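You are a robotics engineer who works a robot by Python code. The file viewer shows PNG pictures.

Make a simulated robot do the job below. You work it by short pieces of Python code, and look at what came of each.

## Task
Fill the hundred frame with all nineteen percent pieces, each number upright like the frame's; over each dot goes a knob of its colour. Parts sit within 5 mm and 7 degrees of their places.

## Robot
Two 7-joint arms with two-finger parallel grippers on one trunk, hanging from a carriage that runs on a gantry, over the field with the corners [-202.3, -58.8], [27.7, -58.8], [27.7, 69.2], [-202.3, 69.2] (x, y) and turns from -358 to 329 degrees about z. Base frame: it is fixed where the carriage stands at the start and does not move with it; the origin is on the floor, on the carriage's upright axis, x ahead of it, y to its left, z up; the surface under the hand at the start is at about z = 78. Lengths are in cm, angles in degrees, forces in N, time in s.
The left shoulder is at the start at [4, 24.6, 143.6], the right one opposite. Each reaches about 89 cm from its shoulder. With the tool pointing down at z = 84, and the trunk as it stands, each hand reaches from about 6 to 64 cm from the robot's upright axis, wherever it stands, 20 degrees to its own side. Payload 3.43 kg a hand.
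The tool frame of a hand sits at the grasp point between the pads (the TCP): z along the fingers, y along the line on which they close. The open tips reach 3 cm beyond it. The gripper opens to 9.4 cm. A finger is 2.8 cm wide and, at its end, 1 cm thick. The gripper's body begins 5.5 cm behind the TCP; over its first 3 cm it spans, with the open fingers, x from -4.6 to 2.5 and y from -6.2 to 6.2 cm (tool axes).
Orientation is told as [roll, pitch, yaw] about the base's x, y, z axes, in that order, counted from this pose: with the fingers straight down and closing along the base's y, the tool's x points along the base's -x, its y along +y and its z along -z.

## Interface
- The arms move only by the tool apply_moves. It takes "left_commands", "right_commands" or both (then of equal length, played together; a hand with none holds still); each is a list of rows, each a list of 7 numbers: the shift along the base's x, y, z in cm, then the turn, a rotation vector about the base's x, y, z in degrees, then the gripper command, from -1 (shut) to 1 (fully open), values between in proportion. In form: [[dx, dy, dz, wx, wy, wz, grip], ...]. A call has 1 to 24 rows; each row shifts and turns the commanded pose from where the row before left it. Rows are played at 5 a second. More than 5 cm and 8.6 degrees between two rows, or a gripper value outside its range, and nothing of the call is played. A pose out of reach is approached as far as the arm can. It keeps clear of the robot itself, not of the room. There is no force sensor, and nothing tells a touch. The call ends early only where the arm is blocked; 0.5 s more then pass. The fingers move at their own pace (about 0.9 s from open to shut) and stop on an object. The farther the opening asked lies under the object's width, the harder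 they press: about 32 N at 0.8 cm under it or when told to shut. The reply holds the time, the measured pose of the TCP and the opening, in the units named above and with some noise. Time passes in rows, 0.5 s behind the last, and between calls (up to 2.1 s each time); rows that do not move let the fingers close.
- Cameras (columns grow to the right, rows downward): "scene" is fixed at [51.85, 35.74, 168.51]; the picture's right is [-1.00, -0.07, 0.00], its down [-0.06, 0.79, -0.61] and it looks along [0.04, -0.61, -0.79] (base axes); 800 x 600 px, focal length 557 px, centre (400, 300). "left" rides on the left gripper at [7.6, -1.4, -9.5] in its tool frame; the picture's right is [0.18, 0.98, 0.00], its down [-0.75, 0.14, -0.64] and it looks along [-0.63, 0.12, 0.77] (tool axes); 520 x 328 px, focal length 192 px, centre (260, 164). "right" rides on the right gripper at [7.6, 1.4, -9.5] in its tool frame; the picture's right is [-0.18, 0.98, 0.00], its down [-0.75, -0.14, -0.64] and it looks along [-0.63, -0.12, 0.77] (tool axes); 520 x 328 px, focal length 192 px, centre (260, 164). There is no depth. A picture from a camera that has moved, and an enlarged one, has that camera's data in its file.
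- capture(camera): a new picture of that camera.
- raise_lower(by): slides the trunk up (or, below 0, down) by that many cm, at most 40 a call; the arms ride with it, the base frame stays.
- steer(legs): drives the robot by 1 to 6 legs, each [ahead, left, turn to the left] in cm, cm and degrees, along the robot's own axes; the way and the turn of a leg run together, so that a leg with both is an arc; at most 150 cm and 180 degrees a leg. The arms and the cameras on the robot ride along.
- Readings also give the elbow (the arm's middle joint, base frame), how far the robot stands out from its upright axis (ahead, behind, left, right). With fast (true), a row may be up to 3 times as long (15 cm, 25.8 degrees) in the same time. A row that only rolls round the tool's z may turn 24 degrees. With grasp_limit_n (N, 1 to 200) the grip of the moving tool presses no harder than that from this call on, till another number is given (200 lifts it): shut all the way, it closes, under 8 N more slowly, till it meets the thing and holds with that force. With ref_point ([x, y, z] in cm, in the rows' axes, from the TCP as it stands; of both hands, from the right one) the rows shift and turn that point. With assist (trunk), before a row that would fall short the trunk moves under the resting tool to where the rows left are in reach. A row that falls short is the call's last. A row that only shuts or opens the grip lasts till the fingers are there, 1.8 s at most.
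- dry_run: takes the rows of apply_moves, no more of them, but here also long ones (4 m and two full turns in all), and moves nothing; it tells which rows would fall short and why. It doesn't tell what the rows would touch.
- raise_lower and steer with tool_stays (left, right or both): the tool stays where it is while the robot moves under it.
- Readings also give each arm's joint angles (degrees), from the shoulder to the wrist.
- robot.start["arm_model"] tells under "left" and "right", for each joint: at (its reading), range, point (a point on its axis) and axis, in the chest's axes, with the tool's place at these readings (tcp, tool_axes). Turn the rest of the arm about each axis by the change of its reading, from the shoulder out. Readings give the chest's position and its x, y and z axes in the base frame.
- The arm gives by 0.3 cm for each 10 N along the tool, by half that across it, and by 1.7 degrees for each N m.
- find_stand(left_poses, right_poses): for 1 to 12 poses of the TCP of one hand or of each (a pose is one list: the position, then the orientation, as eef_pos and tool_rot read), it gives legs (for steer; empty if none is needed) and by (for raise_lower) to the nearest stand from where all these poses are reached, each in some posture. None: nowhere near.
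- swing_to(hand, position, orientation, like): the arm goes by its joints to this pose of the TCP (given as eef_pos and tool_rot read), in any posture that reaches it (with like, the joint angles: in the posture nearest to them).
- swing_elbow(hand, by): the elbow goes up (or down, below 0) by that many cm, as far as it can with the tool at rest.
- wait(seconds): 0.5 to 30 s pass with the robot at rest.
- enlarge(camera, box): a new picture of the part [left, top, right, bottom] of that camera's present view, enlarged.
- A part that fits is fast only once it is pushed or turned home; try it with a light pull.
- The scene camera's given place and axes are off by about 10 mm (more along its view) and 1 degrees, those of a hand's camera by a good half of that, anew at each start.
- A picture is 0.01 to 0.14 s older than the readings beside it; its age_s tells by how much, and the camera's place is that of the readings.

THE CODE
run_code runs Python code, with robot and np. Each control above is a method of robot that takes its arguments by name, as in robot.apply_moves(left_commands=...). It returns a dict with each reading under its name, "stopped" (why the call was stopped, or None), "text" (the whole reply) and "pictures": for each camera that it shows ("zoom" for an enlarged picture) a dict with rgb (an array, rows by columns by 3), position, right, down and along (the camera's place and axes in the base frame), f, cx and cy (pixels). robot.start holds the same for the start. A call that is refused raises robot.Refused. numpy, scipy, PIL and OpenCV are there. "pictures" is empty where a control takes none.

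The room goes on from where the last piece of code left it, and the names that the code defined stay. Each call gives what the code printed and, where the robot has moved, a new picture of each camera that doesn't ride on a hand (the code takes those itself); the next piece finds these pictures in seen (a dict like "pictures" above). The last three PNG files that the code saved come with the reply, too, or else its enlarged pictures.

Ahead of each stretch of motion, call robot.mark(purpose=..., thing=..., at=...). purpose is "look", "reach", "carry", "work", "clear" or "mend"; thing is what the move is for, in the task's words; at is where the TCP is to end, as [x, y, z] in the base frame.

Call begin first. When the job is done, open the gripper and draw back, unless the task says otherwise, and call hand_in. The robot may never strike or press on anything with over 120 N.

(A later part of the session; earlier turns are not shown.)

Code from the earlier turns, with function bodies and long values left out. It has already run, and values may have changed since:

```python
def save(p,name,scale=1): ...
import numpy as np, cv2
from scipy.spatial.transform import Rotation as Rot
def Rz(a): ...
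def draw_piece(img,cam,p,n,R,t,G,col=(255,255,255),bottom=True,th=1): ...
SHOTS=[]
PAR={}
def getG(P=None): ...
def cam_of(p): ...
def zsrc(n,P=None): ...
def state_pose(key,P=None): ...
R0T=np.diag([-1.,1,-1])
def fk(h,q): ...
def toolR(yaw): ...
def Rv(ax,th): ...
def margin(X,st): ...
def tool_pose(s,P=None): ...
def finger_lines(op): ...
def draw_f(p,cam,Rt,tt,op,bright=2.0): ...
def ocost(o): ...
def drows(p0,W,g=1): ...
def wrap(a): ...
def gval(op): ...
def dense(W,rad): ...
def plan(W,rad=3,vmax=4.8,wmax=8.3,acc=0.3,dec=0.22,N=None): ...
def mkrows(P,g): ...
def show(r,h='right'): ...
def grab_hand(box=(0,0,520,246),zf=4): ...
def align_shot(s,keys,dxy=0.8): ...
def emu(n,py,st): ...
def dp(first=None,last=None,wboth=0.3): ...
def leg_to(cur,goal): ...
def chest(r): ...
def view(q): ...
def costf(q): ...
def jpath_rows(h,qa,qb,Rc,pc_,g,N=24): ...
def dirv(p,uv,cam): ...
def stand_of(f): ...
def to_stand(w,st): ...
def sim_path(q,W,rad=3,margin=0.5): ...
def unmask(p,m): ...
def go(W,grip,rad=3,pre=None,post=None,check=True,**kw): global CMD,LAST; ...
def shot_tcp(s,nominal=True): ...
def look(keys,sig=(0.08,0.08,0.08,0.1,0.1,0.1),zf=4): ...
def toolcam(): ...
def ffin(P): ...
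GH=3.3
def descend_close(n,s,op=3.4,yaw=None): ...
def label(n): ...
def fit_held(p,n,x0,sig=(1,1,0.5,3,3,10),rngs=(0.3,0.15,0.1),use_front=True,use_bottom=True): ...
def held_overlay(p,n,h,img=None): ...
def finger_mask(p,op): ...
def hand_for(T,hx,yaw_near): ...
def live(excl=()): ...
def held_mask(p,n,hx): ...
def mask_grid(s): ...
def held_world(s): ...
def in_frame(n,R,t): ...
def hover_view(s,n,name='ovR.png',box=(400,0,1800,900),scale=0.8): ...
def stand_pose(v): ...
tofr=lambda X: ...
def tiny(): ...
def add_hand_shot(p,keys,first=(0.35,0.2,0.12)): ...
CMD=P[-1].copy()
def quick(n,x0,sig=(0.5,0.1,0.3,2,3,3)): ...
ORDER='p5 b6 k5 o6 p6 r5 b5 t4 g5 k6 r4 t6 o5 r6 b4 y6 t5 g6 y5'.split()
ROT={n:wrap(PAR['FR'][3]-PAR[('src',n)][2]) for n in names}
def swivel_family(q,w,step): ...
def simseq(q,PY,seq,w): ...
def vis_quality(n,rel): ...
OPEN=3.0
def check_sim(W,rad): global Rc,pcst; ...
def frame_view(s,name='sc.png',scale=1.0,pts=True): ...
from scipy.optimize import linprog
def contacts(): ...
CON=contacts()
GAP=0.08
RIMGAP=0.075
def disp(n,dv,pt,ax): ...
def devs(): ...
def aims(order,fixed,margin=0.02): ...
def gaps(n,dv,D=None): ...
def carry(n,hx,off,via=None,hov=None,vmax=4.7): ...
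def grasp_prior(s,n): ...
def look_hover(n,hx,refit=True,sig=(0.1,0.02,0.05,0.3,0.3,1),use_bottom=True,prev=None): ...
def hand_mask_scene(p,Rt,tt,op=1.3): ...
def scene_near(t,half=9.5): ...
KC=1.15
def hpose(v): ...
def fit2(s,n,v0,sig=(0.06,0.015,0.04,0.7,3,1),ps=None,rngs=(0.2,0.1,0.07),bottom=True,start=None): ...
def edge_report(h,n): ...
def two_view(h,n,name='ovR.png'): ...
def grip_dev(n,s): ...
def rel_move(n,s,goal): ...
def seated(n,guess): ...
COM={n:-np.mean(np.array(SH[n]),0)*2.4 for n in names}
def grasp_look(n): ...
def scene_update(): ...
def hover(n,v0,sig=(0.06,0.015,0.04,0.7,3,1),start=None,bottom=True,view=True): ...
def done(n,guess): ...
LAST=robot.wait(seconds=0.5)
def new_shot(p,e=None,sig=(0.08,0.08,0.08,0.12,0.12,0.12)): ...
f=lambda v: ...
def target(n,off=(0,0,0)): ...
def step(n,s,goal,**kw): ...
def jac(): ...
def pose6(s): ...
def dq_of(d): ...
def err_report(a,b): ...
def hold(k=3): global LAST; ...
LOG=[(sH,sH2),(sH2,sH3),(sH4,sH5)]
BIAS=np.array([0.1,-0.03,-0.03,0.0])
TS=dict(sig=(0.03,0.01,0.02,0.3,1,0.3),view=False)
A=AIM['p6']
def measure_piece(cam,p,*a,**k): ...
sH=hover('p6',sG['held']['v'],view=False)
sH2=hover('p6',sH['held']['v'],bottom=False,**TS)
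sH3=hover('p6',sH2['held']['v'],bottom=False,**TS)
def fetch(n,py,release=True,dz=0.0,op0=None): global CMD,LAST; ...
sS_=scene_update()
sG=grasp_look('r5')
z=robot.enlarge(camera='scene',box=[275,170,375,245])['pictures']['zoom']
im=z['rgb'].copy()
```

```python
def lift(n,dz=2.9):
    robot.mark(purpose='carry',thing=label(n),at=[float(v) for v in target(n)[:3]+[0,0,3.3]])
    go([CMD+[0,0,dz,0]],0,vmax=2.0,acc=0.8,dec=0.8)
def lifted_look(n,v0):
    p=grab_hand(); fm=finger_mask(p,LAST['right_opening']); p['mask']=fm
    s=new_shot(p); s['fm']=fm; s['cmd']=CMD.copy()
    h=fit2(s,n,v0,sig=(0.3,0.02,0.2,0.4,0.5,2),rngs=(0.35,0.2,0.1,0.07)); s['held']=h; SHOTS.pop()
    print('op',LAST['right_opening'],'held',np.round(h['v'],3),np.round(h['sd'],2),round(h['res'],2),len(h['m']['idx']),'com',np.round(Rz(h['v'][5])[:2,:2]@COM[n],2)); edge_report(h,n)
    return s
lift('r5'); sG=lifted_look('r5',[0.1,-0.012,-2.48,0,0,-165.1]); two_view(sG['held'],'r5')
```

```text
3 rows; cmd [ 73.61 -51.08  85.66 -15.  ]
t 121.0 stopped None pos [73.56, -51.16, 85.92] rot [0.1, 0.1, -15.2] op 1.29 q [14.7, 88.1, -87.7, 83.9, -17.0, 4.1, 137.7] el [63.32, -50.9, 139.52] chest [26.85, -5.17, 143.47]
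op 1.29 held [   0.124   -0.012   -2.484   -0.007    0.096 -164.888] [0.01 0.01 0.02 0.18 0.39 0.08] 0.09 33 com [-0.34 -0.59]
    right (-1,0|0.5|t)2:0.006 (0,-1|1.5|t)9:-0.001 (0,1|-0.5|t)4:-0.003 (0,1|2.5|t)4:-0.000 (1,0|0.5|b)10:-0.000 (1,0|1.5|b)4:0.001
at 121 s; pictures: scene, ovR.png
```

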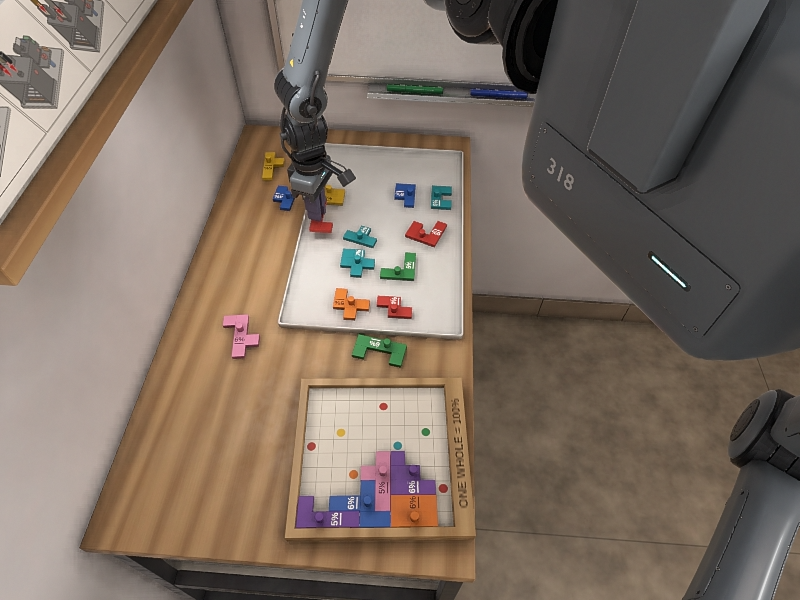

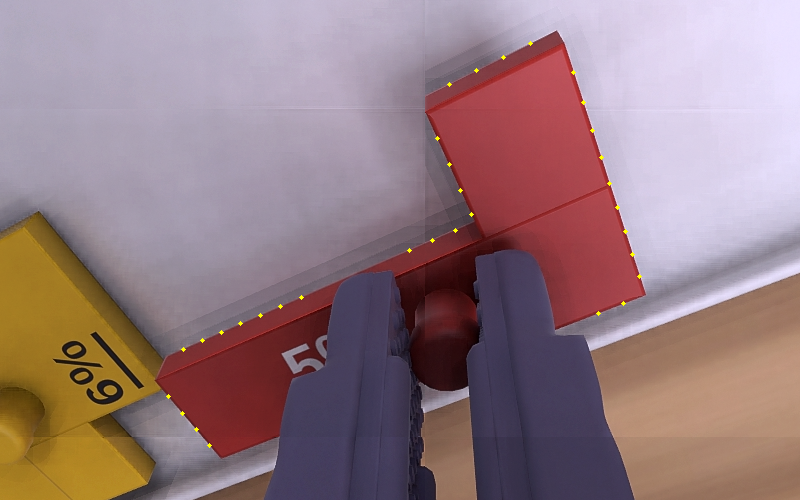

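```python
def carry2(n,hx,off,hov=2.0,zc=88.3):
    H=hand_for(target(n,off),hx,CMD[3]+ROT[n])+BIAS+[0,0,hov,0]
    zc=max(zc,H[2]+1.2); dirn=(H-CMD)/np.linalg.norm((H-CMD)[:2]); L=np.linalg.norm((H-CMD)[:2])
    W1=CMD+dirn*min(3,L/4); W1[2]=zc
    W=[W1,np.r_[H[:2],zc,H[3]],H]; rad=[(3,8),(5,max(0.8,zc-H[2]-0.8))]
    d,o=check_sim(W,rad); print('shelf',round(d,1),'end q',np.round(o[-1,4:11]),'err',round(o[:,14].max(),1)); assert d>9.5
    robot.mark(purpose='carry',thing=label(n),at=[float(H[0]),float(H[1]),float(H[2]-hov)])
    return go(W,0,rad=rad,vmax=4.7,wmax=8.5,acc=0.4,dec=0.22)
AIM,WIN=aims(ORDER,devs()); A=AIM['r5']; print('aim',A,{k:v for k,v in WIN.items() if v!=[None,None]}); print(gaps('r5',A),gaps('r5',[0,-0.1,0]))
hx=sG['held']['x']; H=hand_for(target('r5',(0.0,-0.12,0)),hx,CMD[3]+ROT['r5'])+BIAS+[0,0,3.0,0]
M=(CMD+H)/2; M[2]=89.0
d,o=check_sim([M,H],30); print(d,np.round(o[-1,4:11]),o[:,14].max()); assert d>9.5
robot.mark(purpose='carry',thing=label('r5'),at=[float(H[0]),float(H[1]),float(H[2]-3)])
go([M,H],0,rad=30,wmax=8.55,acc=0.6,dec=0.4)
sH=hover('r5',sG['held']['v'])
```

```text
aim [0.10526708 0.055      0.        ] {'r5': [np.float64(0.2), None], 'b5': [np.float64(0.2), None], 'g5': [np.float64(0.19), None], 'r4': [None, np.float64(0.32)], 't6': [np.float64(0.13), None], 'o5': [np.float64(0.16), None], 'r6': [np.float64(0.16), None], 'y6': [None, np.float64(0.16)], 't5': [np.float64(0.13), np.float64(0.16)], 'g6': [np.float64(0.15), np.float64(0.16)], 'y5': [np.float64(0.19), np.float64(0.28)]}
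(array([0.02, 0.18, 0.02, 9.  ]), ['o6', 'rim', 'rim', '']) (array([0.125, 0.075, 0.175, 9.   ]), ['o6', 'rim', 'rim', ''])
14.125138594038454 [ 39.  15. -95.  99. -77. -52.  34.] 0.0053338618402317475
24 rows; cmd [ 44.88   4.91  87.02 169.65]
t 126.2 stopped None pos [44.74, 4.69, 87.31] rot [-0.1, 0.0, 169.7] op 1.29 q [44.8, 13.8, -102.6, 100.4, -73.7, -47.4, 38.7] el [65.98, -14.93, 119.19] chest [26.85, -5.12, 143.55]
2 right [-0.05  0.05 -0.   -0.09  0.01 -0.02] grid:33/0.1 o6:26/0.3 p6:30/0.2
op 1.29 cmd-true [ 0.147  0.156 -0.224 -0.105] sd [0.011 0.006 0.009 0.035 0.08  0.021] held [   0.134   -0.01    -2.493   -0.045    0.258 -164.891] [0.01 0.01 0.01 0.18 0.38 0.07] 0.17 [37, 13]
grip dev [-0.073 -0.304  3.185  0.103 -0.087 -0.294] bottom z 3.26..3.30 bottom dev [-0.062 -0.307  0.103] gaps [0.185 0.002 0.38  9.   ] ['p6', 'rim', 'rim', '']
at 126 s; pictures: scene, ovR.png
```

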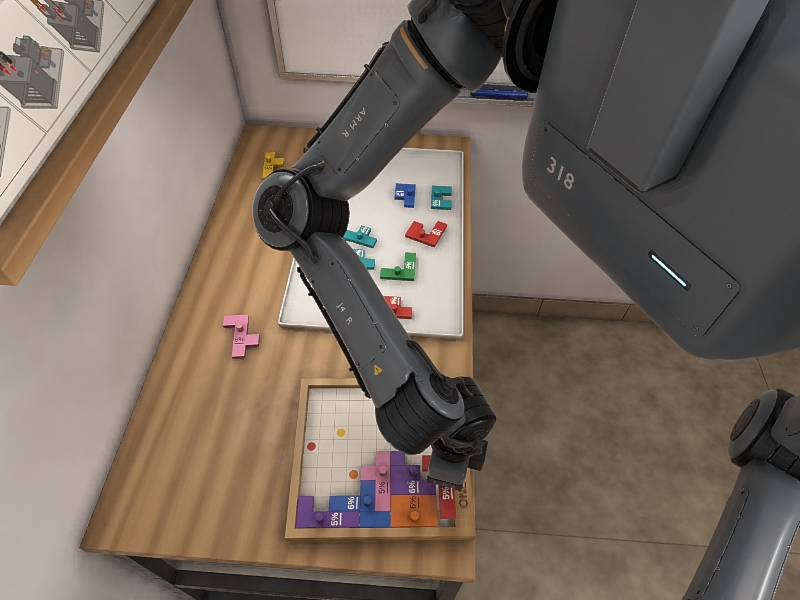

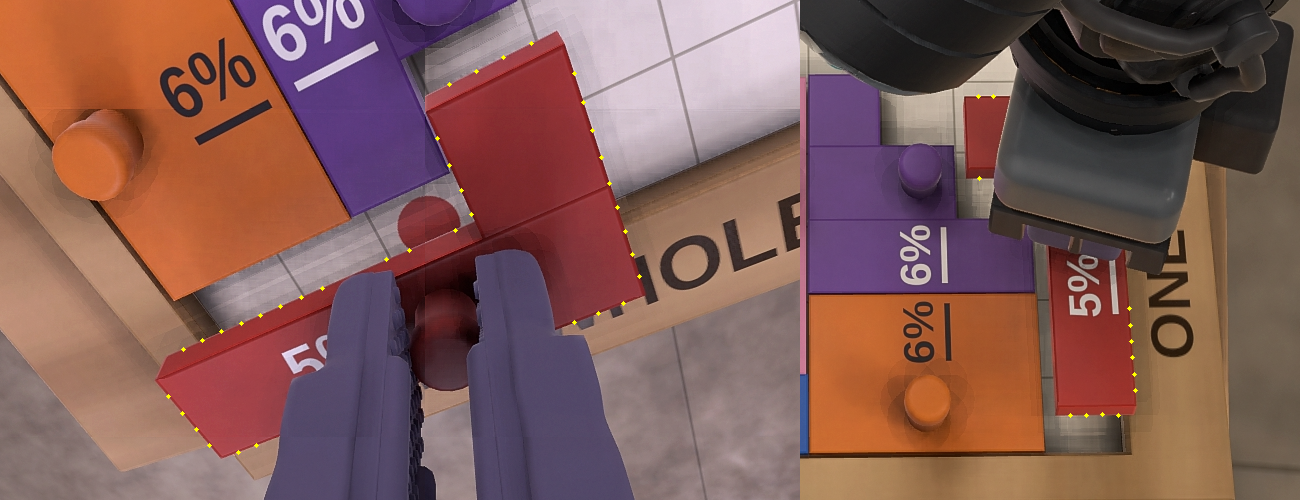

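```python
liby=r'''
def margins(n,s):
    g,who=gaps(n,s['bdev'],{a:c for a,c in devs().items() if a!=n})
    D={a:c for a,c in devs().items() if a!=n}; mp=9; mr=9
    for a,b,ax,pt in CON:
        if n not in (a,b): continue
        o=a if b==n else b
        if o!='rim' and o not in D: continue
        v=(RIMGAP if o=='rim' else GAP)+disp(a,s['bdev'] if a==n else D.get(a),pt,ax)-disp(b,s['bdev'] if b==n else D.get(b),pt,ax)
        if o=='rim': mr=min(mr,v)
        else: mp=min(mp,v)
    return mp,mr
def best_entry(n,A,cap=0.17,rimbonus=0.06):
    """x,y,yaw with the widest gaps, near the aim"""
    D={a:c for a,c in devs().items() if a!=n}; rows=[];b=[]
    for a,bb,ax,pt in CON:
        if n not in (a,bb): continue
        o=a if bb==n else bb
        if o!='rim' and o not in D: continue
        sg=1 if a==n else -1; g0=(RIMGAP+rimbonus if o=='rim' else GAP)-sg*disp(o,D.get(o),pt,ax)
        co=np.array([disp(n,e,pt,ax) for e in np.eye(3)])*sg
        r=np.zeros(8); r[:3]=-co; r[3+ax]=1; rows.append(r); b.append(g0)
    for k in range(3):
        for sg in (1,-1):
            r=np.zeros(8); r[k]=sg; r[5+k]=-1; rows.append(r); b.append(sg*A[k])
    s=linprog([0,0,0,-1,-1,.05,.05,.012],np.array(rows),np.array(b),bounds=[(None,None)]*3+[(None,cap)]*2+[(0,None)]*3)
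    return s.x[:3],s.x[3:5]
def to_bottom(n,s,goal,z):
    """move so that the piece's underside gets the deviation goal, its lowest corner at height z over the floor"""
    d=np.array(goal)-s['bdev']; w=Rz(PAR['FR'][3])@[d[0],d[1],0]
    return np.array([w[0],w[1],z+PAR['zd'][0]-s['bz'][0],d[2]])
def remeasure(n,prev,bottom=False):
    s=hover(n,prev['held']['v'],bottom=bottom,sig=(0.03,0.01,0.02,0.3,1,0.3),view=False); e=pose6(s)-pose6(prev)
    print('   step',np.round(s['cmd']-prev['cmd'],3),'err',np.round(e,3)); LOG.append((dict(cmd=prev['cmd'],q=prev['q'],e=pose6(prev)),dict(cmd=s['cmd'],q=s['q'],e=pose6(s)))); return s
def insert(n,s,A,need=0.05,zs=(1.12,),tries=3):
    global CUR
    for z in zs:
        E,m=best_entry(n,A); print('entry',np.round(E,3),np.round(m,3))
        d=to_bottom(n,s,E,z); go([CMD+d],0,vmax=0.6,acc=0.6,dec=0.35); s=CUR=remeasure(n,s)
    for k in range(tries+1):
        mp,mr=margins(n,s); print('   margins',round(mp,3),round(mr,3))
        if mp>=need and mr>=-0.05: break
        if k==tries: raise RuntimeError('not lined up')
        E,m=best_entry(n,A); z=max(s['bz'][0]-PAR['zd'][0]-0.08,0.98); d=to_bottom(n,s,E,z); go([CMD+d],0,N=2); s=CUR=remeasure(n,s)
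    zb=s['bz'][0]-PAR['zd'][0]; fin=rel_move(n,s,(A[0],A[1],0.0,A[2]))
    if mp>=0.09:
        go([CMD+[0,0,-(zb-0.55),0],CMD+fin],0,rad=0.15,vmax=0.4,acc=0.6,dec=0.5); s=CUR=remeasure(n,s)
    else:
        go([CMD+[0,0,-(zb-0.55),0]],0,N=3); s0=s; s=CUR=remeasure(n,s)
        e=pose6(s)-pose6(s0); dv=s['held']['v']-s0['held']['v']
        if e[2]>0.17 or abs(dv[4])>1.5 or abs(dv[3])>1.2 or dv[2]>0.1: raise RuntimeError('hung up')
        go([CMD+rel_move(n,s,(A[0],A[1],0.0,A[2]))],0,N=3); s=CUR=remeasure(n,s)
    return s
'''
exec(liby)
A=np.array([0.08,0.045,0]); sF=insert('r5',sH,A); two_view(sF['held'],'r5')
```

```text
entry [-0.007 -0.035 -0.   ] [0.128 0.17 ]
6 rows; cmd [ 44.91   5.19  84.97 169.55]
t 127.6 stopped None pos [44.84, 4.92, 85.21] rot [-0.1, 0.0, 169.6] op 1.29 q [43.7, 13.5, -103.8, 96.5, -68.4, -47.4, 33.4] el [65.45, -14.74, 118.92] chest [26.84, -5.11, 143.55]
3 right [-0.04  0.13  0.03 -0.14  0.01 -0.12] grid:33/0.2 o6:18/0.2 p6:24/0.7
op 1.29 cmd-true [ 0.158  0.162 -0.119 -0.126] sd [0.008 0.004 0.008 0.031 0.073 0.018] held [   0.129   -0.011   -2.496   -0.038    0.048 -164.903] [0.01 0.01 0.01 0.16 0.38 0.1 ] 0.15 [21, 8]
grip dev [-0.025 -0.036  1.031  0.008 -0.012 -0.071] bottom z 1.12..1.13 bottom dev [-0.022 -0.037  0.008] gaps [0.144 0.052 0.111 9.   ] ['o6', 'rim', 'rim', '']
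   step [ 0.033  0.276 -2.047 -0.103] err [-0.011 -0.006 -0.105  0.026  0.021  0.021]
   margins 0.144 0.052
4 rows; cmd [ 45.01   5.27  83.94 169.54]
t 128.6 stopped None pos [44.93, 5.02, 84.26] rot [-0.1, -0.1, 169.6] op 1.29 q [43.3, 13.4, -104.4, 94.8, -66.1, -47.2, 31.1] el [65.55, -14.95, 118.56] chest [26.84, -5.11, 143.55]
4 right [-0.03 -0.01  0.03 -0.   -0.03 -0.05] grid:34/0.2 o6:18/0.4 p6:23/0.7
op 1.29 cmd-true [ 0.171  0.16  -0.21  -0.117] sd [0.006 0.003 0.007 0.028 0.068 0.017] held [   0.122   -0.012   -2.486   -0.058   -0.115 -164.951] [0.01 0.01 0.01 0.16 0.38 0.1 ] 0.17 [21, 8]
grip dev [ 0.077  0.047  0.1   -0.057  0.039  0.029] bottom z 0.19..0.20 bottom dev [ 0.076  0.048 -0.057] gaps [0.048 0.147 0.026 9.   ] ['o6', 'rim', 'rim', '']
   step [ 0.098  0.09  -1.031 -0.008] err [-0.013  0.002  0.09  -0.007 -0.053 -0.009]
at 129 s; pictures: scene, ovR.png
```

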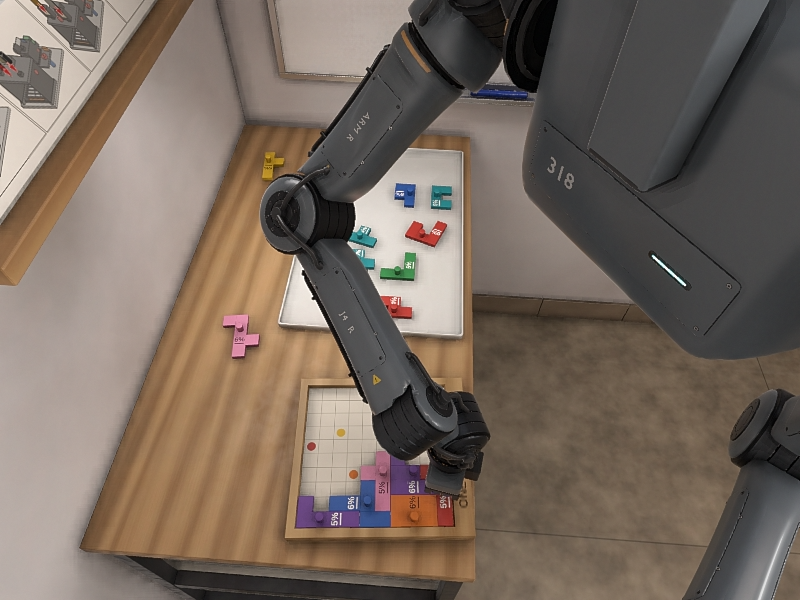

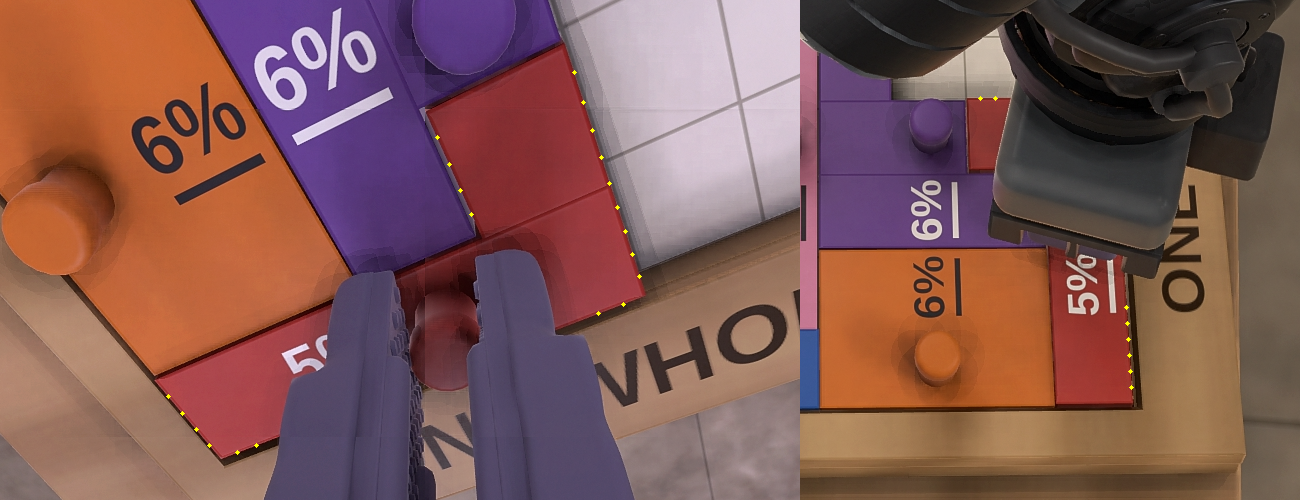

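```python
def grasp_look(n):
    p=grab_hand(); x=PAR[('src',n)]; fm=finger_mask(p,LAST['right_opening']); p['mask']=fm
    assert 1.15<LAST['right_opening']<1.45
    s=new_shot(p); s['fm']=fm; s['cmd']=CMD.copy(); Rt,tt=tool_pose(s); Ru=Rt@R0T; tr=shot_tcp(s,False); SHOTS.pop()
    tt=(tt+np.array(LAST['right_eef_pos']))/2
    v0=np.r_[(np.r_[x[:2],zsrc(n)+KC]-tt)@Ru,0,0,wrap(x[2]-tr[5])]; pred=v0.copy(); v0[1]=-0.012
    v0[4]=np.degrees(Rot.from_matrix(Ru.T@Rz(tr[5])).as_rotvec())[1]
    h=fit2(s,n,v0,sig=(0.1,0.01,0.06,0.3,0.2,1),rngs=(0.22,0.12,0.08),bottom=False); s['held']=h
    print('op',LAST['right_opening'],'pred',np.round(pred[[0,1,2,5]],2),'held',np.round(h['v'],3),np.round(h['sd'],2),round(h['res'],2),len(h['m']['idx']),'com',np.round(Rz(h['v'][5])[:2,:2]@COM[n],2))
    return s
done('r5',sF['bdev'])
fetch('b5',243,release='r5',dz=0.0)
sS_=scene_update(); sG=grasp_look('b5'); tiny()
```

```text
shelf 12.1 end q [  20.   75. -146.   74.   34.   -1. -105.] err 0.0
opened 3.02 1 18
cmd [ 54.01 -63.18  82.71 243.  ]
t 135.3 stopped None pos [53.96, -63.18, 82.85] rot [-0.3, -0.1, -117.0] op 1.29 q [4.9, 79.3, -123.4, 75.7, 27.6, 2.1, -111.5] el [61.36, -51.13, 134.61] chest [26.85, -5.13, 143.56]
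frame moved [-0. -0.  0.  0.] | p5(0.040,0.057,0.20) b6(0.024,0.063,0.11) k5(0.062,0.129,-0.26) o6(0.073,0.059,-0.10) p6(0.056,0.063,-0.27) r5(0.101,0.035,-0.09)
0 scene  grid:213/0.1 p5:24/0.1 b6:33/0.3 k5:40/0.4 o6:32/0.4 p6:31/0.4 r5:28/0.0
op 1.29 pred [   0.07    0.     -2.26 -153.02] held [   0.128   -0.012   -2.235    0.016    0.048 -152.985] [0.05 0.01 0.05 0.28 0.2  0.34] 0.05 7 com [-0.01  1.07]
at 135 s; pictures: scene, tiny.png
```

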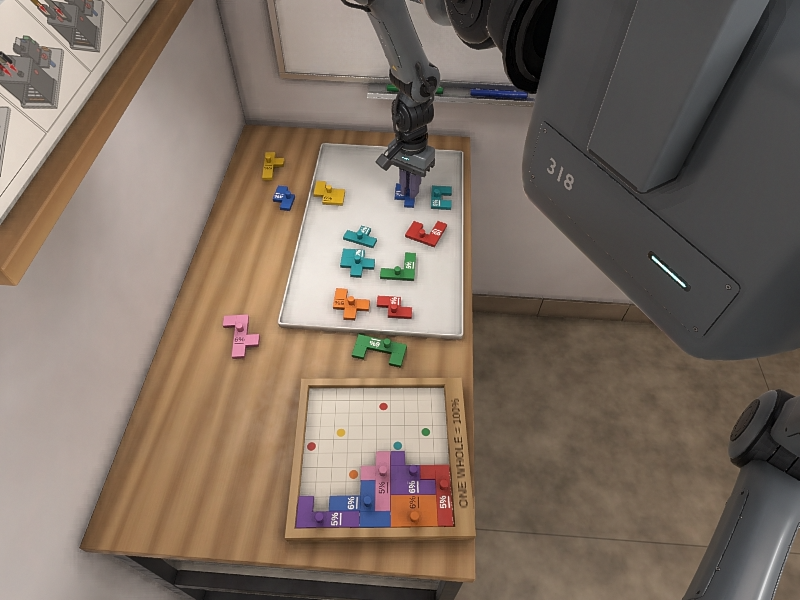

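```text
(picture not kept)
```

```python
BIAS=np.array([0.0,0.08,-0.12,0.0])
def place(n,hov=2.3,margin=0.035,A=None,**kw):
    global sH,sF,AIM,WIN
    AIM,WIN=aims(ORDER,devs(),margin); A=AIM[n] if A is None else np.array(A); E,m=best_entry(n,A)
    print('aim',np.round(A,3),{k:[None if w is None else float(w) for w in v] for k,v in WIN.items() if v!=[None,None]})
    carry(n,sG['held']['x'],E,hov=hov)
    sH=hover(n,sG['held']['v'],sig=(0.08,0.015,0.06,0.7,3,1)); h=sH['held']
    assert h['res']<0.45 and abs(h['v'][4])<2.0 and abs(h['v'][3])<1.5,'check the fit'
    sF=insert(n,sH,A,**kw); two_view(sF['held'],n)
place('b5')
```

```text
aim [0.08  0.075 0.   ] {'b5': [0.19, None], 'g5': [0.19, None], 'r4': [None, 0.29], 't6': [0.13, None], 'o5': [0.13, None], 'r6': [0.13, None], 'y6': [None, 0.16], 't5': [0.13, 0.16], 'g6': [0.15, 0.16], 'y5': [0.19, 0.27]}
shelf 15.0 end q [ 28.  25. -83. 103. -75. -58.  32.] err 0.0
19 rows; cmd [ 47.55   0.47  85.98 157.75]
t 139.6 stopped None pos [47.59, 0.43, 86.24] rot [0.0, -0.1, 158.0] op 1.29 q [38.5, 24.3, -96.5, 104.3, -70.5, -52.0, 39.1] el [66.43, -21.54, 118.16] chest [26.83, -5.19, 143.68]
1 right [-0.04  0.03 -0.02 -0.09 -0.1  -0.01] grid:45/0.1 b6:29/0.2 k5:43/0.6 o6:22/0.3 p6:32/0.5
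op 1.29 cmd-true [ 0.139 -0.079 -0.17  -0.27 ] sd [0.006 0.005 0.005 0.031 0.051 0.013] held [   0.109   -0.013   -2.193    0.199    0.061 -152.934] [0.02 0.01 0.02 0.45 0.61 0.18] 0.18 [17, 10]
grip dev [-0.113  0.102  2.391  0.321 -0.205 -0.038] bottom z 2.48..2.50 bottom dev [-0.111  0.094  0.321] gaps [ 0.23  -0.043  0.009  9.   ] ['p6', 'rim', 'r5', '']
entry [-0.005 -0.06  -0.   ] [0.13 0.17]
4 rows; cmd [ 47.67   0.32  84.72 157.43]
t 140.7 stopped None pos [47.64, 0.22, 85.01] rot [-0.1, 0.0, 157.4] op 1.29 q [37.8, 25.0, -97.3, 102.7, -66.6, -52.0, 35.8] el [66.19, -22.12, 118.0] chest [26.84, -5.2, 143.68]
2 right [-0.05 -0.04 -0.02 -0.08 -0.02 -0.02] grid:42/0.1 b6:25/0.2 k5:43/0.5 o6:14/0.1 p6:15/0.1
op 1.29 cmd-true [ 0.079  0.096 -0.19  -0.024] sd [0.004 0.003 0.004 0.026 0.043 0.012] held [   0.119   -0.011   -2.201    0.163   -0.013 -152.889] [0.02 0.01 0.02 0.26 0.63 0.24] 0.2 [5, 3]
grip dev [ 0.03  -0.228  1.142 -0.201 -0.117 -0.005] bottom z 1.23..1.24 bottom dev [ 0.03  -0.232 -0.201] gaps [0.098 0.092 0.337 9.   ] ['p6', 'rim', 'r5', '']
   step [ 0.119 -0.145 -1.262 -0.321] err [ 0.06  -0.175  0.021  0.022 -0.014 -0.246]
   margins 0.098 0.092
5 rows; cmd [ 47.7    0.63  83.57 157.63]
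t 141.8 stopped None pos [47.71, 0.51, 83.86] rot [0.0, 0.0, 157.4] op 1.29 q [37.5, 24.6, -98.0, 100.4, -63.4, -51.6, 32.7] el [66.22, -22.3, 118.06] chest [26.84, -5.2, 143.69]
3 right [-0.11  0.05 -0.13 -0.05 -0.01  0.01] grid:43/0.1 b6:23/0.2 k5:42/0.4 o6:15/0.1 p6:15/0.1
op 1.29 cmd-true [ 0.035  0.2   -0.174  0.151] sd [0.004 0.003 0.003 0.024 0.042 0.011] held [   0.122   -0.012   -2.201    0.148   -0.    -152.877] [0.02 0.01 0.01 0.25 0.58 0.24] 0.04 [7, 3]
grip dev [ 0.108 -0.029 -0.016 -0.163 -0.065  0.068] bottom z 0.07..0.08 bottom dev [ 0.106 -0.031 -0.163] gaps [0.022 0.171 0.138 9.   ] ['p6', 'rim', 'r5', '']
   step [ 0.025  0.306 -1.142  0.201] err [ 0.044 -0.104 -0.017  0.038  0.094 -0.175]
at 142 s; pictures: scene, ovR.png
```

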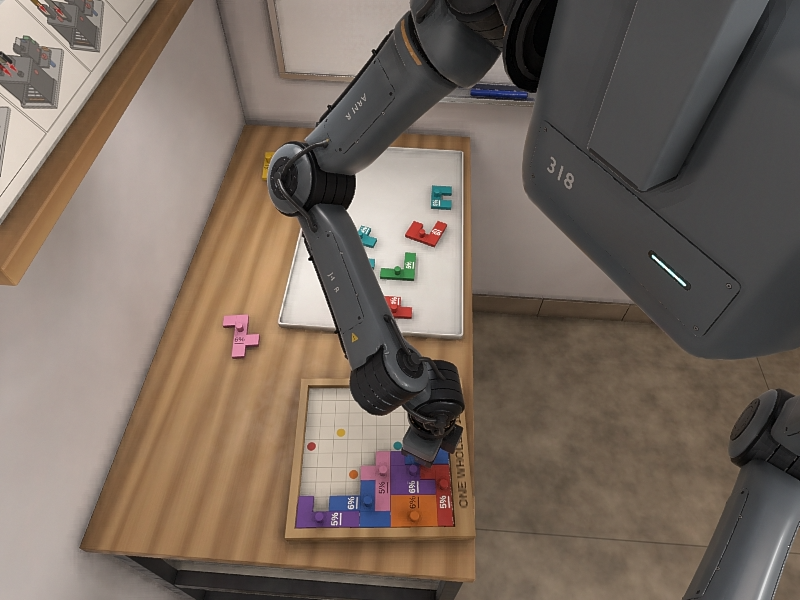

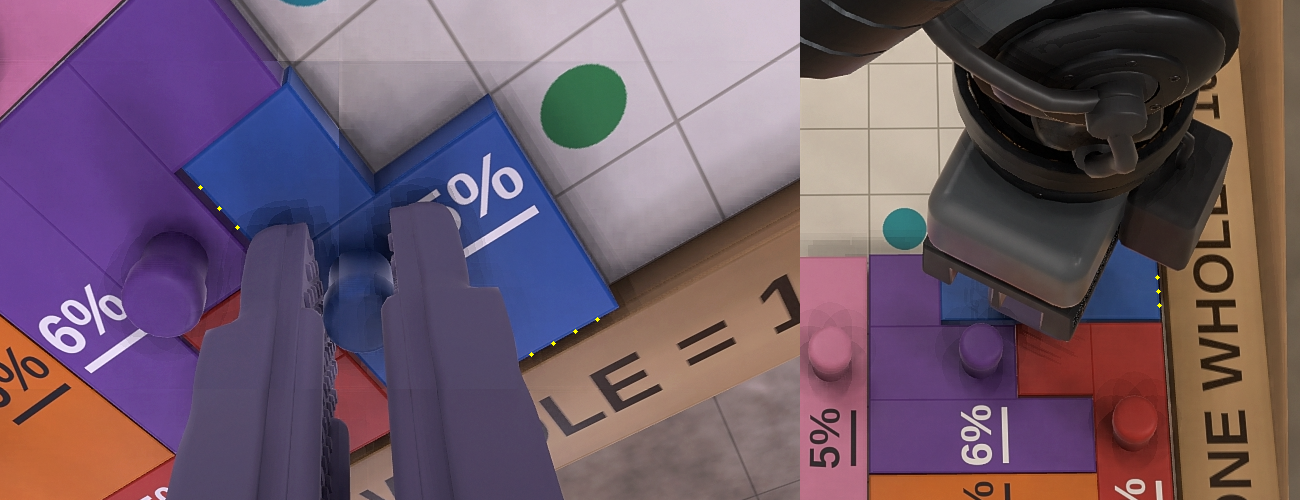

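```python
Rc,pcst=chest(LAST)
def fk6(q,cmd):
    p_,R_,_,_=fk('right',q); return np.r_[Rc@p_+pcst-cmd[:3],np.degrees(Rot.from_matrix(Rc@R_@R0T@Rz(-cmd[3])).as_rotvec())]
for a,b in LOG:
    ea=a['e'] if isinstance(a['e'],np.ndarray) else pose6(a); eb=b['e'] if isinstance(b['e'],np.ndarray) else pose6(b)
    print('cmd',np.round(b['cmd']-a['cmd'],2),'true',np.round(eb-ea,2),'fk',np.round(fk6(b['q'],b['cmd'])-fk6(a['q'],a['cmd']),2),'dq',np.round(b['q']-a['q'],1),'abs',np.round(eb[[0,1,2,5]],2))
tiny()
```

```text
cmd [-0.12  0.36 -0.49  0.36] true [-0.15  0.08  0.09 -0.02  0.02  0.16] fk [-0.12  0.08  0.07 -0.05 -0.01  0.05] dq [-0.2 -1.  -0.2 -1.3  0.5  0.  -0.8] abs [-0.1  -0.1   0.11 -0.03]
cmd [ 0.13 -0.07 -0.58 -0.19] true [-0.08  0.06 -0.05  0.02  0.    0.15] fk [-0.1   0.04 -0.03  0.01  0.01  0.29] dq [-0.3 -0.1 -0.4 -1.   1.4  0.1 -1.4] abs [-0.18 -0.04  0.06  0.11]
cmd [ 0.2   0.06 -0.47 -0.18] true [ 0.03  0.01  0.01 -0.1  -0.01 -0.29] fk [ 0.03  0.05  0.02 -0.07 -0.05 -0.35] dq [-0.2 -0.2  0.  -1.1  0.8  0.2 -0.6] abs [-0.15 -0.03  0.08 -0.16]
cmd [ 0.    0.13 -1.08  0.31] true [-0.02  0.03 -0.11  0.03  0.    0.21] fk [-0.06  0.06 -0.09  0.09  0.03  0.19] dq [-0.7 -0.6 -0.8 -2.3  2.3  0.2 -2.6] abs [-0.06 -0.04  0.1  -0.11]
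cmd [ 0.    0.   -0.35  0.  ] true [ 0.01  0.04 -0.06  0.01  0.01 -0.02] fk [ 0.11  0.07 -0.04  0.06 -0.03 -0.06] dq [-0.2 -0.1 -0.2 -0.8  0.8  0.1 -0.8] abs [-0.04  0.    0.04 -0.13]
cmd [ 0.11  0.06 -0.48 -0.19] true [-0.01  0.    0.09 -0.03 -0.02  0.24] fk [-0.09  0.03  0.12  0.01  0.06  0.27] dq [-0.2 -0.2 -0.2 -0.8  0.7  0.2 -0.8] abs [-0.06  0.    0.13  0.11]
cmd [-0.22  0.19 -0.81 -0.17] true [-0.13  0.13  0.05  0.04  0.02  0.19] fk [-0.16  0.1   0.04  0.04  0.04  0.19] dq [-0.6 -0.8 -0.4 -1.6  1.6 -0.2 -1.4] abs [ 0.04 -0.07  0.14  0.32]
cmd [ 0.22  0.03 -1.11 -0.13] true [ 0.04 -0.01  0.01 -0.04 -0.1  -0.35] fk [ 0.09  0.03  0.02  0.02  0.01 -0.42] dq [-0.4  0.  -0.5 -2.   2.8  0.4 -2.4] abs [ 0.08 -0.08  0.14 -0.03]
cmd [ 0.03  0.28 -2.05 -0.1 ] true [-0.01 -0.01 -0.1   0.03  0.02  0.02] fk [-0.01  0.02 -0.09  0.07  0.05  0.05] dq [-1.1 -0.3 -1.2 -3.9  5.3  0.  -5.3] abs [-0.16 -0.16  0.12  0.13]
cmd [ 0.1   0.09 -1.03 -0.01] true [-0.01  0.    0.09 -0.01 -0.05 -0.01] fk [-0.   -0.03  0.08 -0.03 -0.01  0.05] dq [-0.4 -0.1 -0.6 -1.7  2.3  0.2 -2.3] abs [-0.17 -0.16  0.21  0.12]
cmd [ 0.12 -0.15 -1.26 -0.32] true [ 0.06 -0.18  0.02  0.02 -0.01 -0.25] fk [ 0.02 -0.24 -0.   -0.07  0.06 -0.23] dq [-0.7  0.7 -0.8 -1.6  3.9  0.  -3.3] abs [-0.08 -0.1   0.19  0.02]
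cmd [ 0.02  0.31 -1.14  0.2 ] true [ 0.04 -0.1  -0.02  0.04  0.09 -0.17] fk [ 0.1  -0.02 -0.01  0.06 -0.04 -0.16] dq [-0.3 -0.4 -0.7 -2.3  3.2  0.4 -3.1] abs [-0.03 -0.2   0.17 -0.15]
at 142 s; pictures: tiny.png
```

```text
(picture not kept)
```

```python
def trim(n,s,A,tol=0.045,tolyaw=0.3):
    dv=grip_dev(n,s)
    if max(abs(dv[0]-A[0]),abs(dv[1]-A[1]))<=tol and abs(dv[3]-A[2])<=tolyaw and dv[2]<0.16: return s
    d=rel_move(n,s,(A[0],A[1],min(dv[2],0.02),A[2])); go([CMD+d],0,N=1); return remeasure(n,s)
sF=trim('b5',sF,[0.08,0.07,0])
done('b5',sF['bdev'])
fetch('t4',150,release='b5',dz=-0.03,op0=2.1)
sS_=scene_update(); sG=grasp_look('t4'); frame_view(sS_,scale=0.6)
```

```text
1 rows; cmd [ 47.66   0.73  83.57 157.79]
t 142.3 stopped None pos [47.7, 0.55, 83.85] rot [-0.2, -0.3, 158.0] op 1.29 q [37.6, 24.5, -98.1, 100.3, -63.5, -51.5, 32.3] el [65.87, -22.3, 118.07] chest [26.85, -5.2, 143.68]
4 right [-0.01  0.   -0.13 -0.02 -0.07 -0.07] grid:42/0.0 b6:23/0.2 k5:44/0.3 o6:15/0.2 p6:15/0.2
op 1.29 cmd-true [ 0.001  0.254 -0.172 -0.23 ] sd [0.003 0.003 0.003 0.023 0.042 0.011] held [   0.118   -0.011   -2.2      0.194   -0.043 -152.953] [0.02 0.01 0.02 0.25 0.58 0.24] 0.1 [7, 3]
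grip dev [ 0.11   0.009 -0.017  0.304 -0.141  0.183] bottom z 0.06..0.10 bottom dev [0.103 0.003 0.304] gaps [0.016 0.172 0.1   9.   ] ['p6', 'rim', 'r5', '']
   step [-0.036  0.096  0.     0.163] err [ 0.034 -0.054 -0.002 -0.06   0.052  0.381]
shelf 13.5 end q [  28.   85. -116.   93.   -3.   -7.  -24.] err 0.0
opened 2.11 1 15
cmd [ 64.11 -48.37  82.68 150.  ]
t 148.2 stopped None pos [64.41, -48.5, 82.77] rot [-0.2, -0.3, 150.3] op 1.3 q [23.5, 85.4, -110.0, 92.6, -3.6, -6.4, -24.5] el [63.47, -50.51, 138.13] chest [26.83, -5.34, 143.57]
frame moved [-0.     0.     0.    -0.001] | p5(0.039,0.057,0.20) b6(0.024,0.063,0.10) k5(0.066,0.127,-0.20) o6(0.073,0.058,-0.08) p6(0.047,0.063,-0.14) r5(0.099,0.021,-0.10) b5(0.100,0.034,0.10)
0 scene  grid:195/0.1 p5:24/0.1 b6:33/0.3 k5:44/0.4 o6:32/0.4 p6:34/0.2 r5:28/0.0 b5:22/0.1
op 1.3 pred [   0.25    0.02   -2.21 -167.22] held [   0.188   -0.012   -2.136   -0.034    0.331 -167.354] [0.02 0.01 0.02 0.23 0.2  0.15] 0.19 12 com [-0.13  0.59]
at 148 s; pictures: scene, sc.png
```

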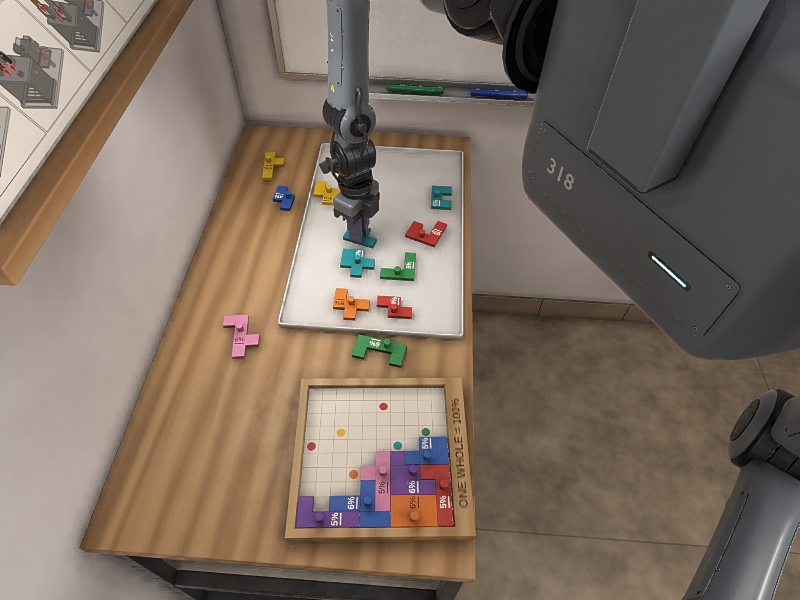

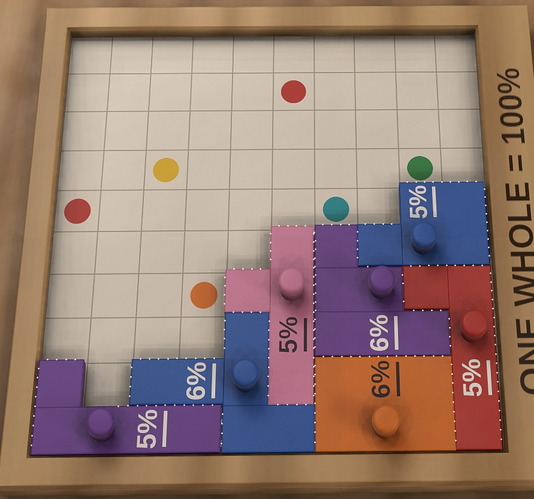

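```python
liby=liby.replace("go([CMD+[0,0,-(zb-0.55),0]],0,N=3)","go([CMD+[0,0,-(zb-0.5),0]],0,N=1)").replace("go([CMD+[0,0,-(zb-0.55),0],CMD+fin],0,rad=0.15,vmax=0.4,acc=0.6,dec=0.5)","stroke([[0,0,-(zb-0.55),0],(fin-[0,0,-(zb-0.55),0])*0.65,(fin-[0,0,-(zb-0.55),0])*0.35])")
liby+=r'''
def stroke(D):
    global LAST,CMD
    rows=[[float(d[0]),float(d[1]),float(d[2]),0.,0.,float(d[3]),-1.] for d in D]
    LAST=robot.apply_moves(right_commands=rows); CMD=CMD+np.sum(np.array(D,float),0); show(LAST)
    if LAST['stopped']: raise RuntimeError(LAST['text'])
'''
exec(liby)
def show(r,h='right'):
    print('t',r['clock'],r['stopped'] or '','pos',r[h+'_eef_pos'],'op',r[h+'_opening'],'q',np.round(r[h+'_joint angles']).astype(int).tolist(),'el',np.round(r[h+'_elbow']).astype(int).tolist())
place('t4')
```

```text
aim [0.061 0.082 0.   ] {'g5': [0.22, None], 'r4': [None, 0.27], 't6': [0.13, None], 'o5': [0.13, None], 'r6': [0.13, None], 'y6': [None, 0.16], 't5': [0.13, 0.16], 'g6': [0.12, 0.16], 'y5': [0.22, 0.23]}
shelf 13.5 end q [ 40.  32. -95. 105. -66. -48.  16.] err 0.0
16 rows; cmd [ 52.8   -1.48  85.88 172.12]
t 151.9  pos [52.61, -1.58, 85.96] op 1.29 q [43, 32, -99, 106, -65, -47, 18] el [69, -25, 121]
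1 right [-0.01  0.04 -0.04 -0.04 -0.1  -0.01] grid:91/0.1 p5:15/0.1 b6:34/0.2 k5:22/0.2 p6:14/0.2
op 1.29 cmd-true [ 0.241  0.03  -0.094  0.085] sd [0.004 0.003 0.003 0.024 0.031 0.009] held [   0.203   -0.009   -2.141   -0.16     0.216 -167.407] [0.01 0.01 0.02 0.33 0.41 0.12] 0.24 [20, 9]
grip dev [-0.056  0.011  2.267 -0.137 -0.073 -0.421] bottom z 2.33..2.39 bottom dev [-0.041  0.009 -0.137] gaps [ 9.    -0.069  0.099  9.   ] ['', 'b5', 'b5', '']
entry [ 0.196 -0.053 -0.   ] [0.17 0.17]
4 rows; cmd [ 53.04  -1.52  84.76 172.25]
t 153.0  pos [53.0, -1.62, 84.82] op 1.29 q [43, 31, -100, 103, -61, -46, 15] el [69, -24, 121]
2 right [-0.02 -0.06 -0.01  0.03 -0.13  0.06] grid:96/0.1 p5:15/0.1 b6:34/0.1 k5:18/0.1 p6:13/0.1
op 1.29 cmd-true [ 0.054  0.035 -0.023  0.242] sd [0.003 0.002 0.002 0.019 0.026 0.008] held [   0.204   -0.006   -2.142   -0.237   -0.077 -167.309] [0.01 0.01 0.01 0.22 0.42 0.12] 0.27 [12, 6]
grip dev [ 0.366 -0.073  1.079 -0.06   0.085 -0.157] bottom z 1.16..1.18 bottom dev [ 0.371 -0.07  -0.06 ] gaps [9.    0.344 0.183 9.   ] ['', 'b5', 'b5', '']
   step [ 0.241 -0.042 -1.117  0.137] err [ 0.188 -0.005 -0.071  0.021 -0.004 -0.158]
   margins 0.183 9
t 153.9  pos [52.71, -1.49, 83.88] op 1.29 q [42, 31, -101, 102, -59, -46, 13] el [69, -24, 120]
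3 right [ 0.12  0.07 -0.03 -0.08  0.05 -0.08] grid:93/0.0 p5:13/0.1 b6:34/0.1 k5:19/0.1 p6:14/0.1
op 1.29 cmd-true [ 0.051  0.076 -0.138 -0.145] sd [0.002 0.002 0.002 0.017 0.024 0.007] held [   0.206   -0.003   -2.143   -0.284   -0.073 -167.274] [0.01 0.01 0.01 0.22 0.43 0.12] 0.29 [12, 6]
grip dev [ 0.056  0.039  0.114  0.422  0.189 -0.133] bottom z 0.19..0.22 bottom dev [0.06  0.045 0.422] gaps [9.    0.03  0.084 9.   ] ['', 'b5', 'b5', '']
   step [-0.317  0.129 -1.079  0.06 ] err [ 0.003 -0.041  0.115  0.055  0.043  0.388]
at 154 s; pictures: scene, ovR.png
```

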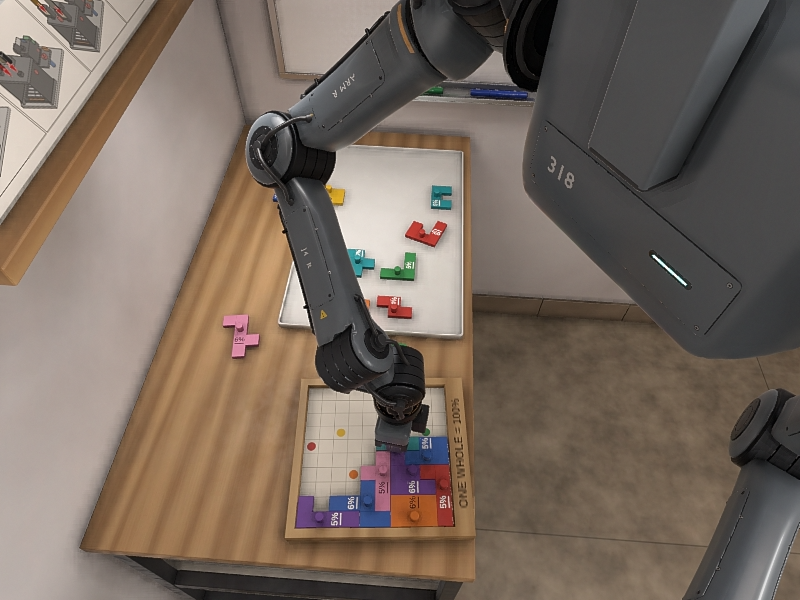

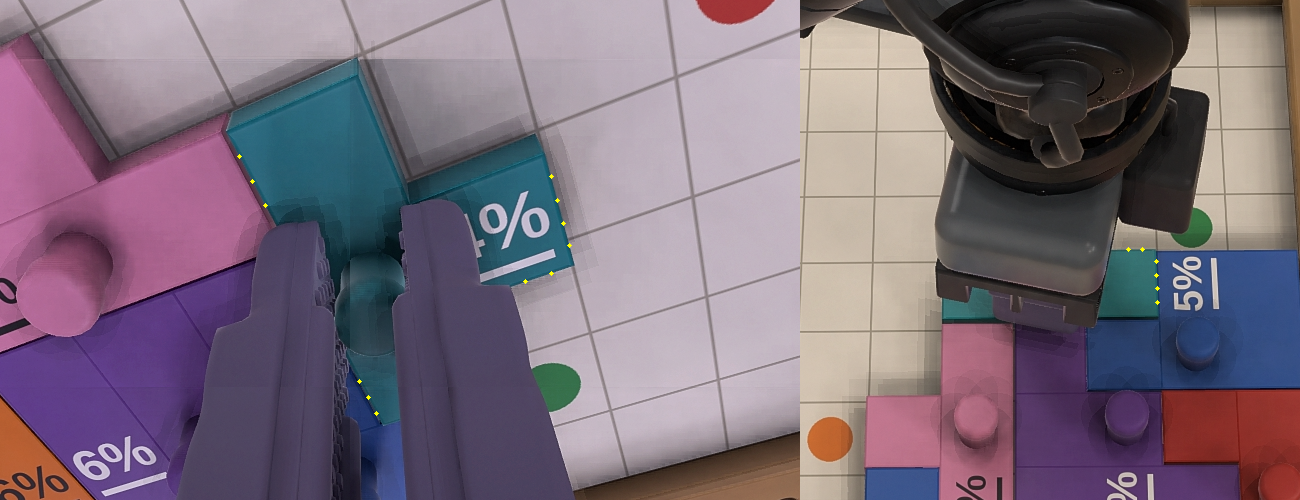

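```python
done('t4',sF['bdev'])
fetch('g5',146,release='t4',dz=0.0)
sS_=scene_update(); sG=grasp_look('g5'); tiny()
```

```text
shelf 13.9 end q [  26.   80. -118.  108.    2.  -27.  -18.] err 0.0
opened 2.99 1 12
cmd [ 55.21 -38.97  82.71 146.  ]
t 159.1  pos [55.45, -39.01, 82.89] op 1.27 q [24, 81, -115, 109, 1, -27, -19] el [64, -50, 135]
frame moved [-0.  0.  0.  0.] | p5(0.038,0.057,0.20) b6(0.024,0.063,0.10) k5(0.064,0.126,-0.24) o6(0.073,0.059,-0.09) p6(0.058,0.060,-0.25) r5(0.101,0.021,-0.09) b5(0.093,0.037,0.05) t4(0.057,0.115,0.30)
0 scene  grid:175/0.1 p5:24/0.1 b6:33/0.2 k5:44/0.4 o6:32/0.4 p6:34/0.4 r5:28/0.0 b5:22/0.1 t4:28/0.3
op 1.27 pred [   0.18    0.16   -2.34 -146.13] held [   0.141   -0.01    -2.267    0.139   -0.064 -145.438] [0.03 0.01 0.03 0.23 0.18 0.22] 0.13 16 com [-0.03  1.73]
at 159 s; pictures: scene, tiny.png
```

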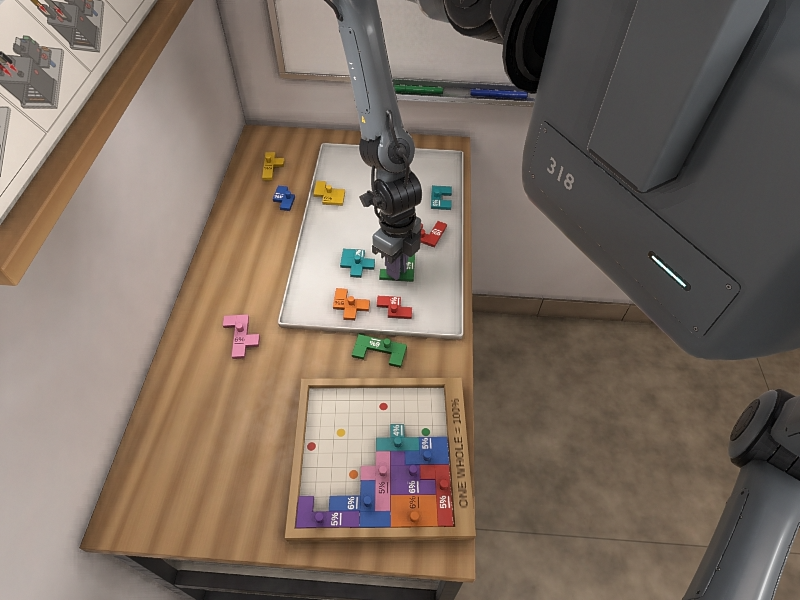

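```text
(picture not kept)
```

```python
import inspect
place('g5',zs=(1.45,1.03),need=0.04)
```

```text
aim [0.005 0.079 0.   ] {'g5': [0.22, None], 'r4': [None, 0.28], 't6': [0.13, None], 'o5': [0.13, None], 'r6': [0.13, None], 'y6': [None, 0.16], 't5': [0.12, 0.16], 'g6': [0.13, 0.16], 'y5': [0.22, 0.23]}
shelf 14.3 end q [ 35.  33. -96. 110. -66. -55.  41.] err 0.0
13 rows; cmd [ 47.97  -4.33  86.01 150.2 ]
t 162.1  pos [48.05, -4.36, 86.01] op 1.27 q [37, 33, -98, 110, -64, -54, 41] el [67, -27, 119]
1 right [-0.06  0.07  0.02 -0.1  -0.01  0.03] grid:63/0.2 p5:10/0.1 b6:26/0.2 k5:19/0.1 o6:15/0.2 p6:39/0.9 t4:20/0.1
op 1.27 cmd-true [-0.056 -0.009  0.105  0.076] sd [0.004 0.003 0.005 0.022 0.027 0.009] held [   0.149   -0.006   -2.258    0.019    0.107 -145.564] [0.01 0.01 0.01 0.2  0.37 0.11] 0.05 [23, 13]
grip dev [ 0.07   0.039  2.084 -0.202  0.145 -0.296] bottom z 2.14..2.20 bottom dev [ 0.081  0.044 -0.202] gaps [0.058 0.135 0.057 9.   ] ['t4', 'rim', 'b5', '']
entry [ 0.004 -0.056 -0.   ] [0.139 0.17 ]
3 rows; cmd [ 47.9   -4.43  85.41 150.4 ]
t 163.1  pos [47.96, -4.54, 85.45] op 1.27 q [36, 33, -99, 110, -62, -54, 39] el [67, -27, 119]
2 right [ 0.01  0.02 -0.01 -0.09 -0.08  0.01] grid:59/0.2 b6:22/0.3 k5:19/0.1 o6:13/0.2 p6:39/1.3 r5:11/0.4 t4:20/0.1
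op 1.27 cmd-true [-0.017  0.045  0.059 -0.24 ] sd [0.003 0.003 0.005 0.022 0.022 0.009] held [   0.151   -0.005   -2.26     0.019    0.074 -145.55 ] [0.01 0.01 0.01 0.18 0.45 0.13] 0.1 [15, 3]
grip dev [-0.054 -0.11   1.531  0.329  0.213 -0.257] bottom z 1.59..1.64 bottom dev [-0.045 -0.102  0.329] gaps [0.195 0.023 0.214 9.   ] ['t4', 'rim', 'b5', '']
   step [-0.068 -0.106 -0.598  0.202] err [-0.039 -0.054  0.046  0.05   0.018  0.316]
entry [ 0.004 -0.056 -0.   ] [0.139 0.17 ]
3 rows; cmd [ 47.95  -4.38  84.95 150.07]
t 164.1  pos [47.96, -4.52, 84.96] op 1.27 q [36, 33, -99, 109, -62, -54, 39] el [67, -27, 119]
3 right [ 0.01  0.03 -0.08 -0.   -0.08 -0.1 ] grid:54/0.1 b6:20/0.2 k5:18/0.2 o6:25/0.5 p6:39/1.3 t4:20/0.1
op 1.27 cmd-true [ 0.014  0.072 -0.037 -0.061] sd [0.003 0.003 0.005 0.021 0.022 0.009] held [   0.155   -0.004   -2.263    0.01     0.112 -145.526] [0.01 0.01 0.01 0.18 0.44 0.13] 0.05 [15, 3]
grip dev [-0.041 -0.087  1.164 -0.154  0.17  -0.272] bottom z 1.22..1.28 bottom dev [-0.031 -0.081 -0.154] gaps [0.171 0.028 0.185 9.   ] ['t4', 'rim', 'b5', '']
   step [ 0.045  0.05  -0.46  -0.329] err [-0.03  -0.027  0.095 -0.032  0.017 -0.179]
   margins 0.171 0.028
t 164.9  pos [48.03, -4.33, 83.96] op 1.27 q [37, 32, -101, 107, -58, -54, 37] el [67, -26, 119]
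4 right [-0.02  0.04 -0.14  0.02 -0.1  -0.02] grid:51/0.1 b6:19/0.2 k5:18/0.2 o6:28/0.4 p6:39/1.1 t4:19/0.1
op 1.27 cmd-true [ 0.067  0.014 -0.156  0.125] sd [0.002 0.002 0.004 0.018 0.022 0.009] held [   0.154   -0.002   -2.26     0.01     0.406 -145.305] [0.01 0.01 0.01 0.18 0.4  0.13] 0.06 [16, 3]
grip dev [-0.044  0.138  0.121  0.034 -0.018 -0.52 ] bottom z 0.18..0.25 bottom dev [-0.025  0.137  0.034] gaps [ 0.17   0.049 -0.021  9.   ] ['t4', 'rim', 'b5', '']
   step [ 0.032  0.169 -1.164  0.154] err [-0.054  0.058  0.119 -0.018 -0.007 -0.187]
at 165 s; pictures: scene, ovR.png
```

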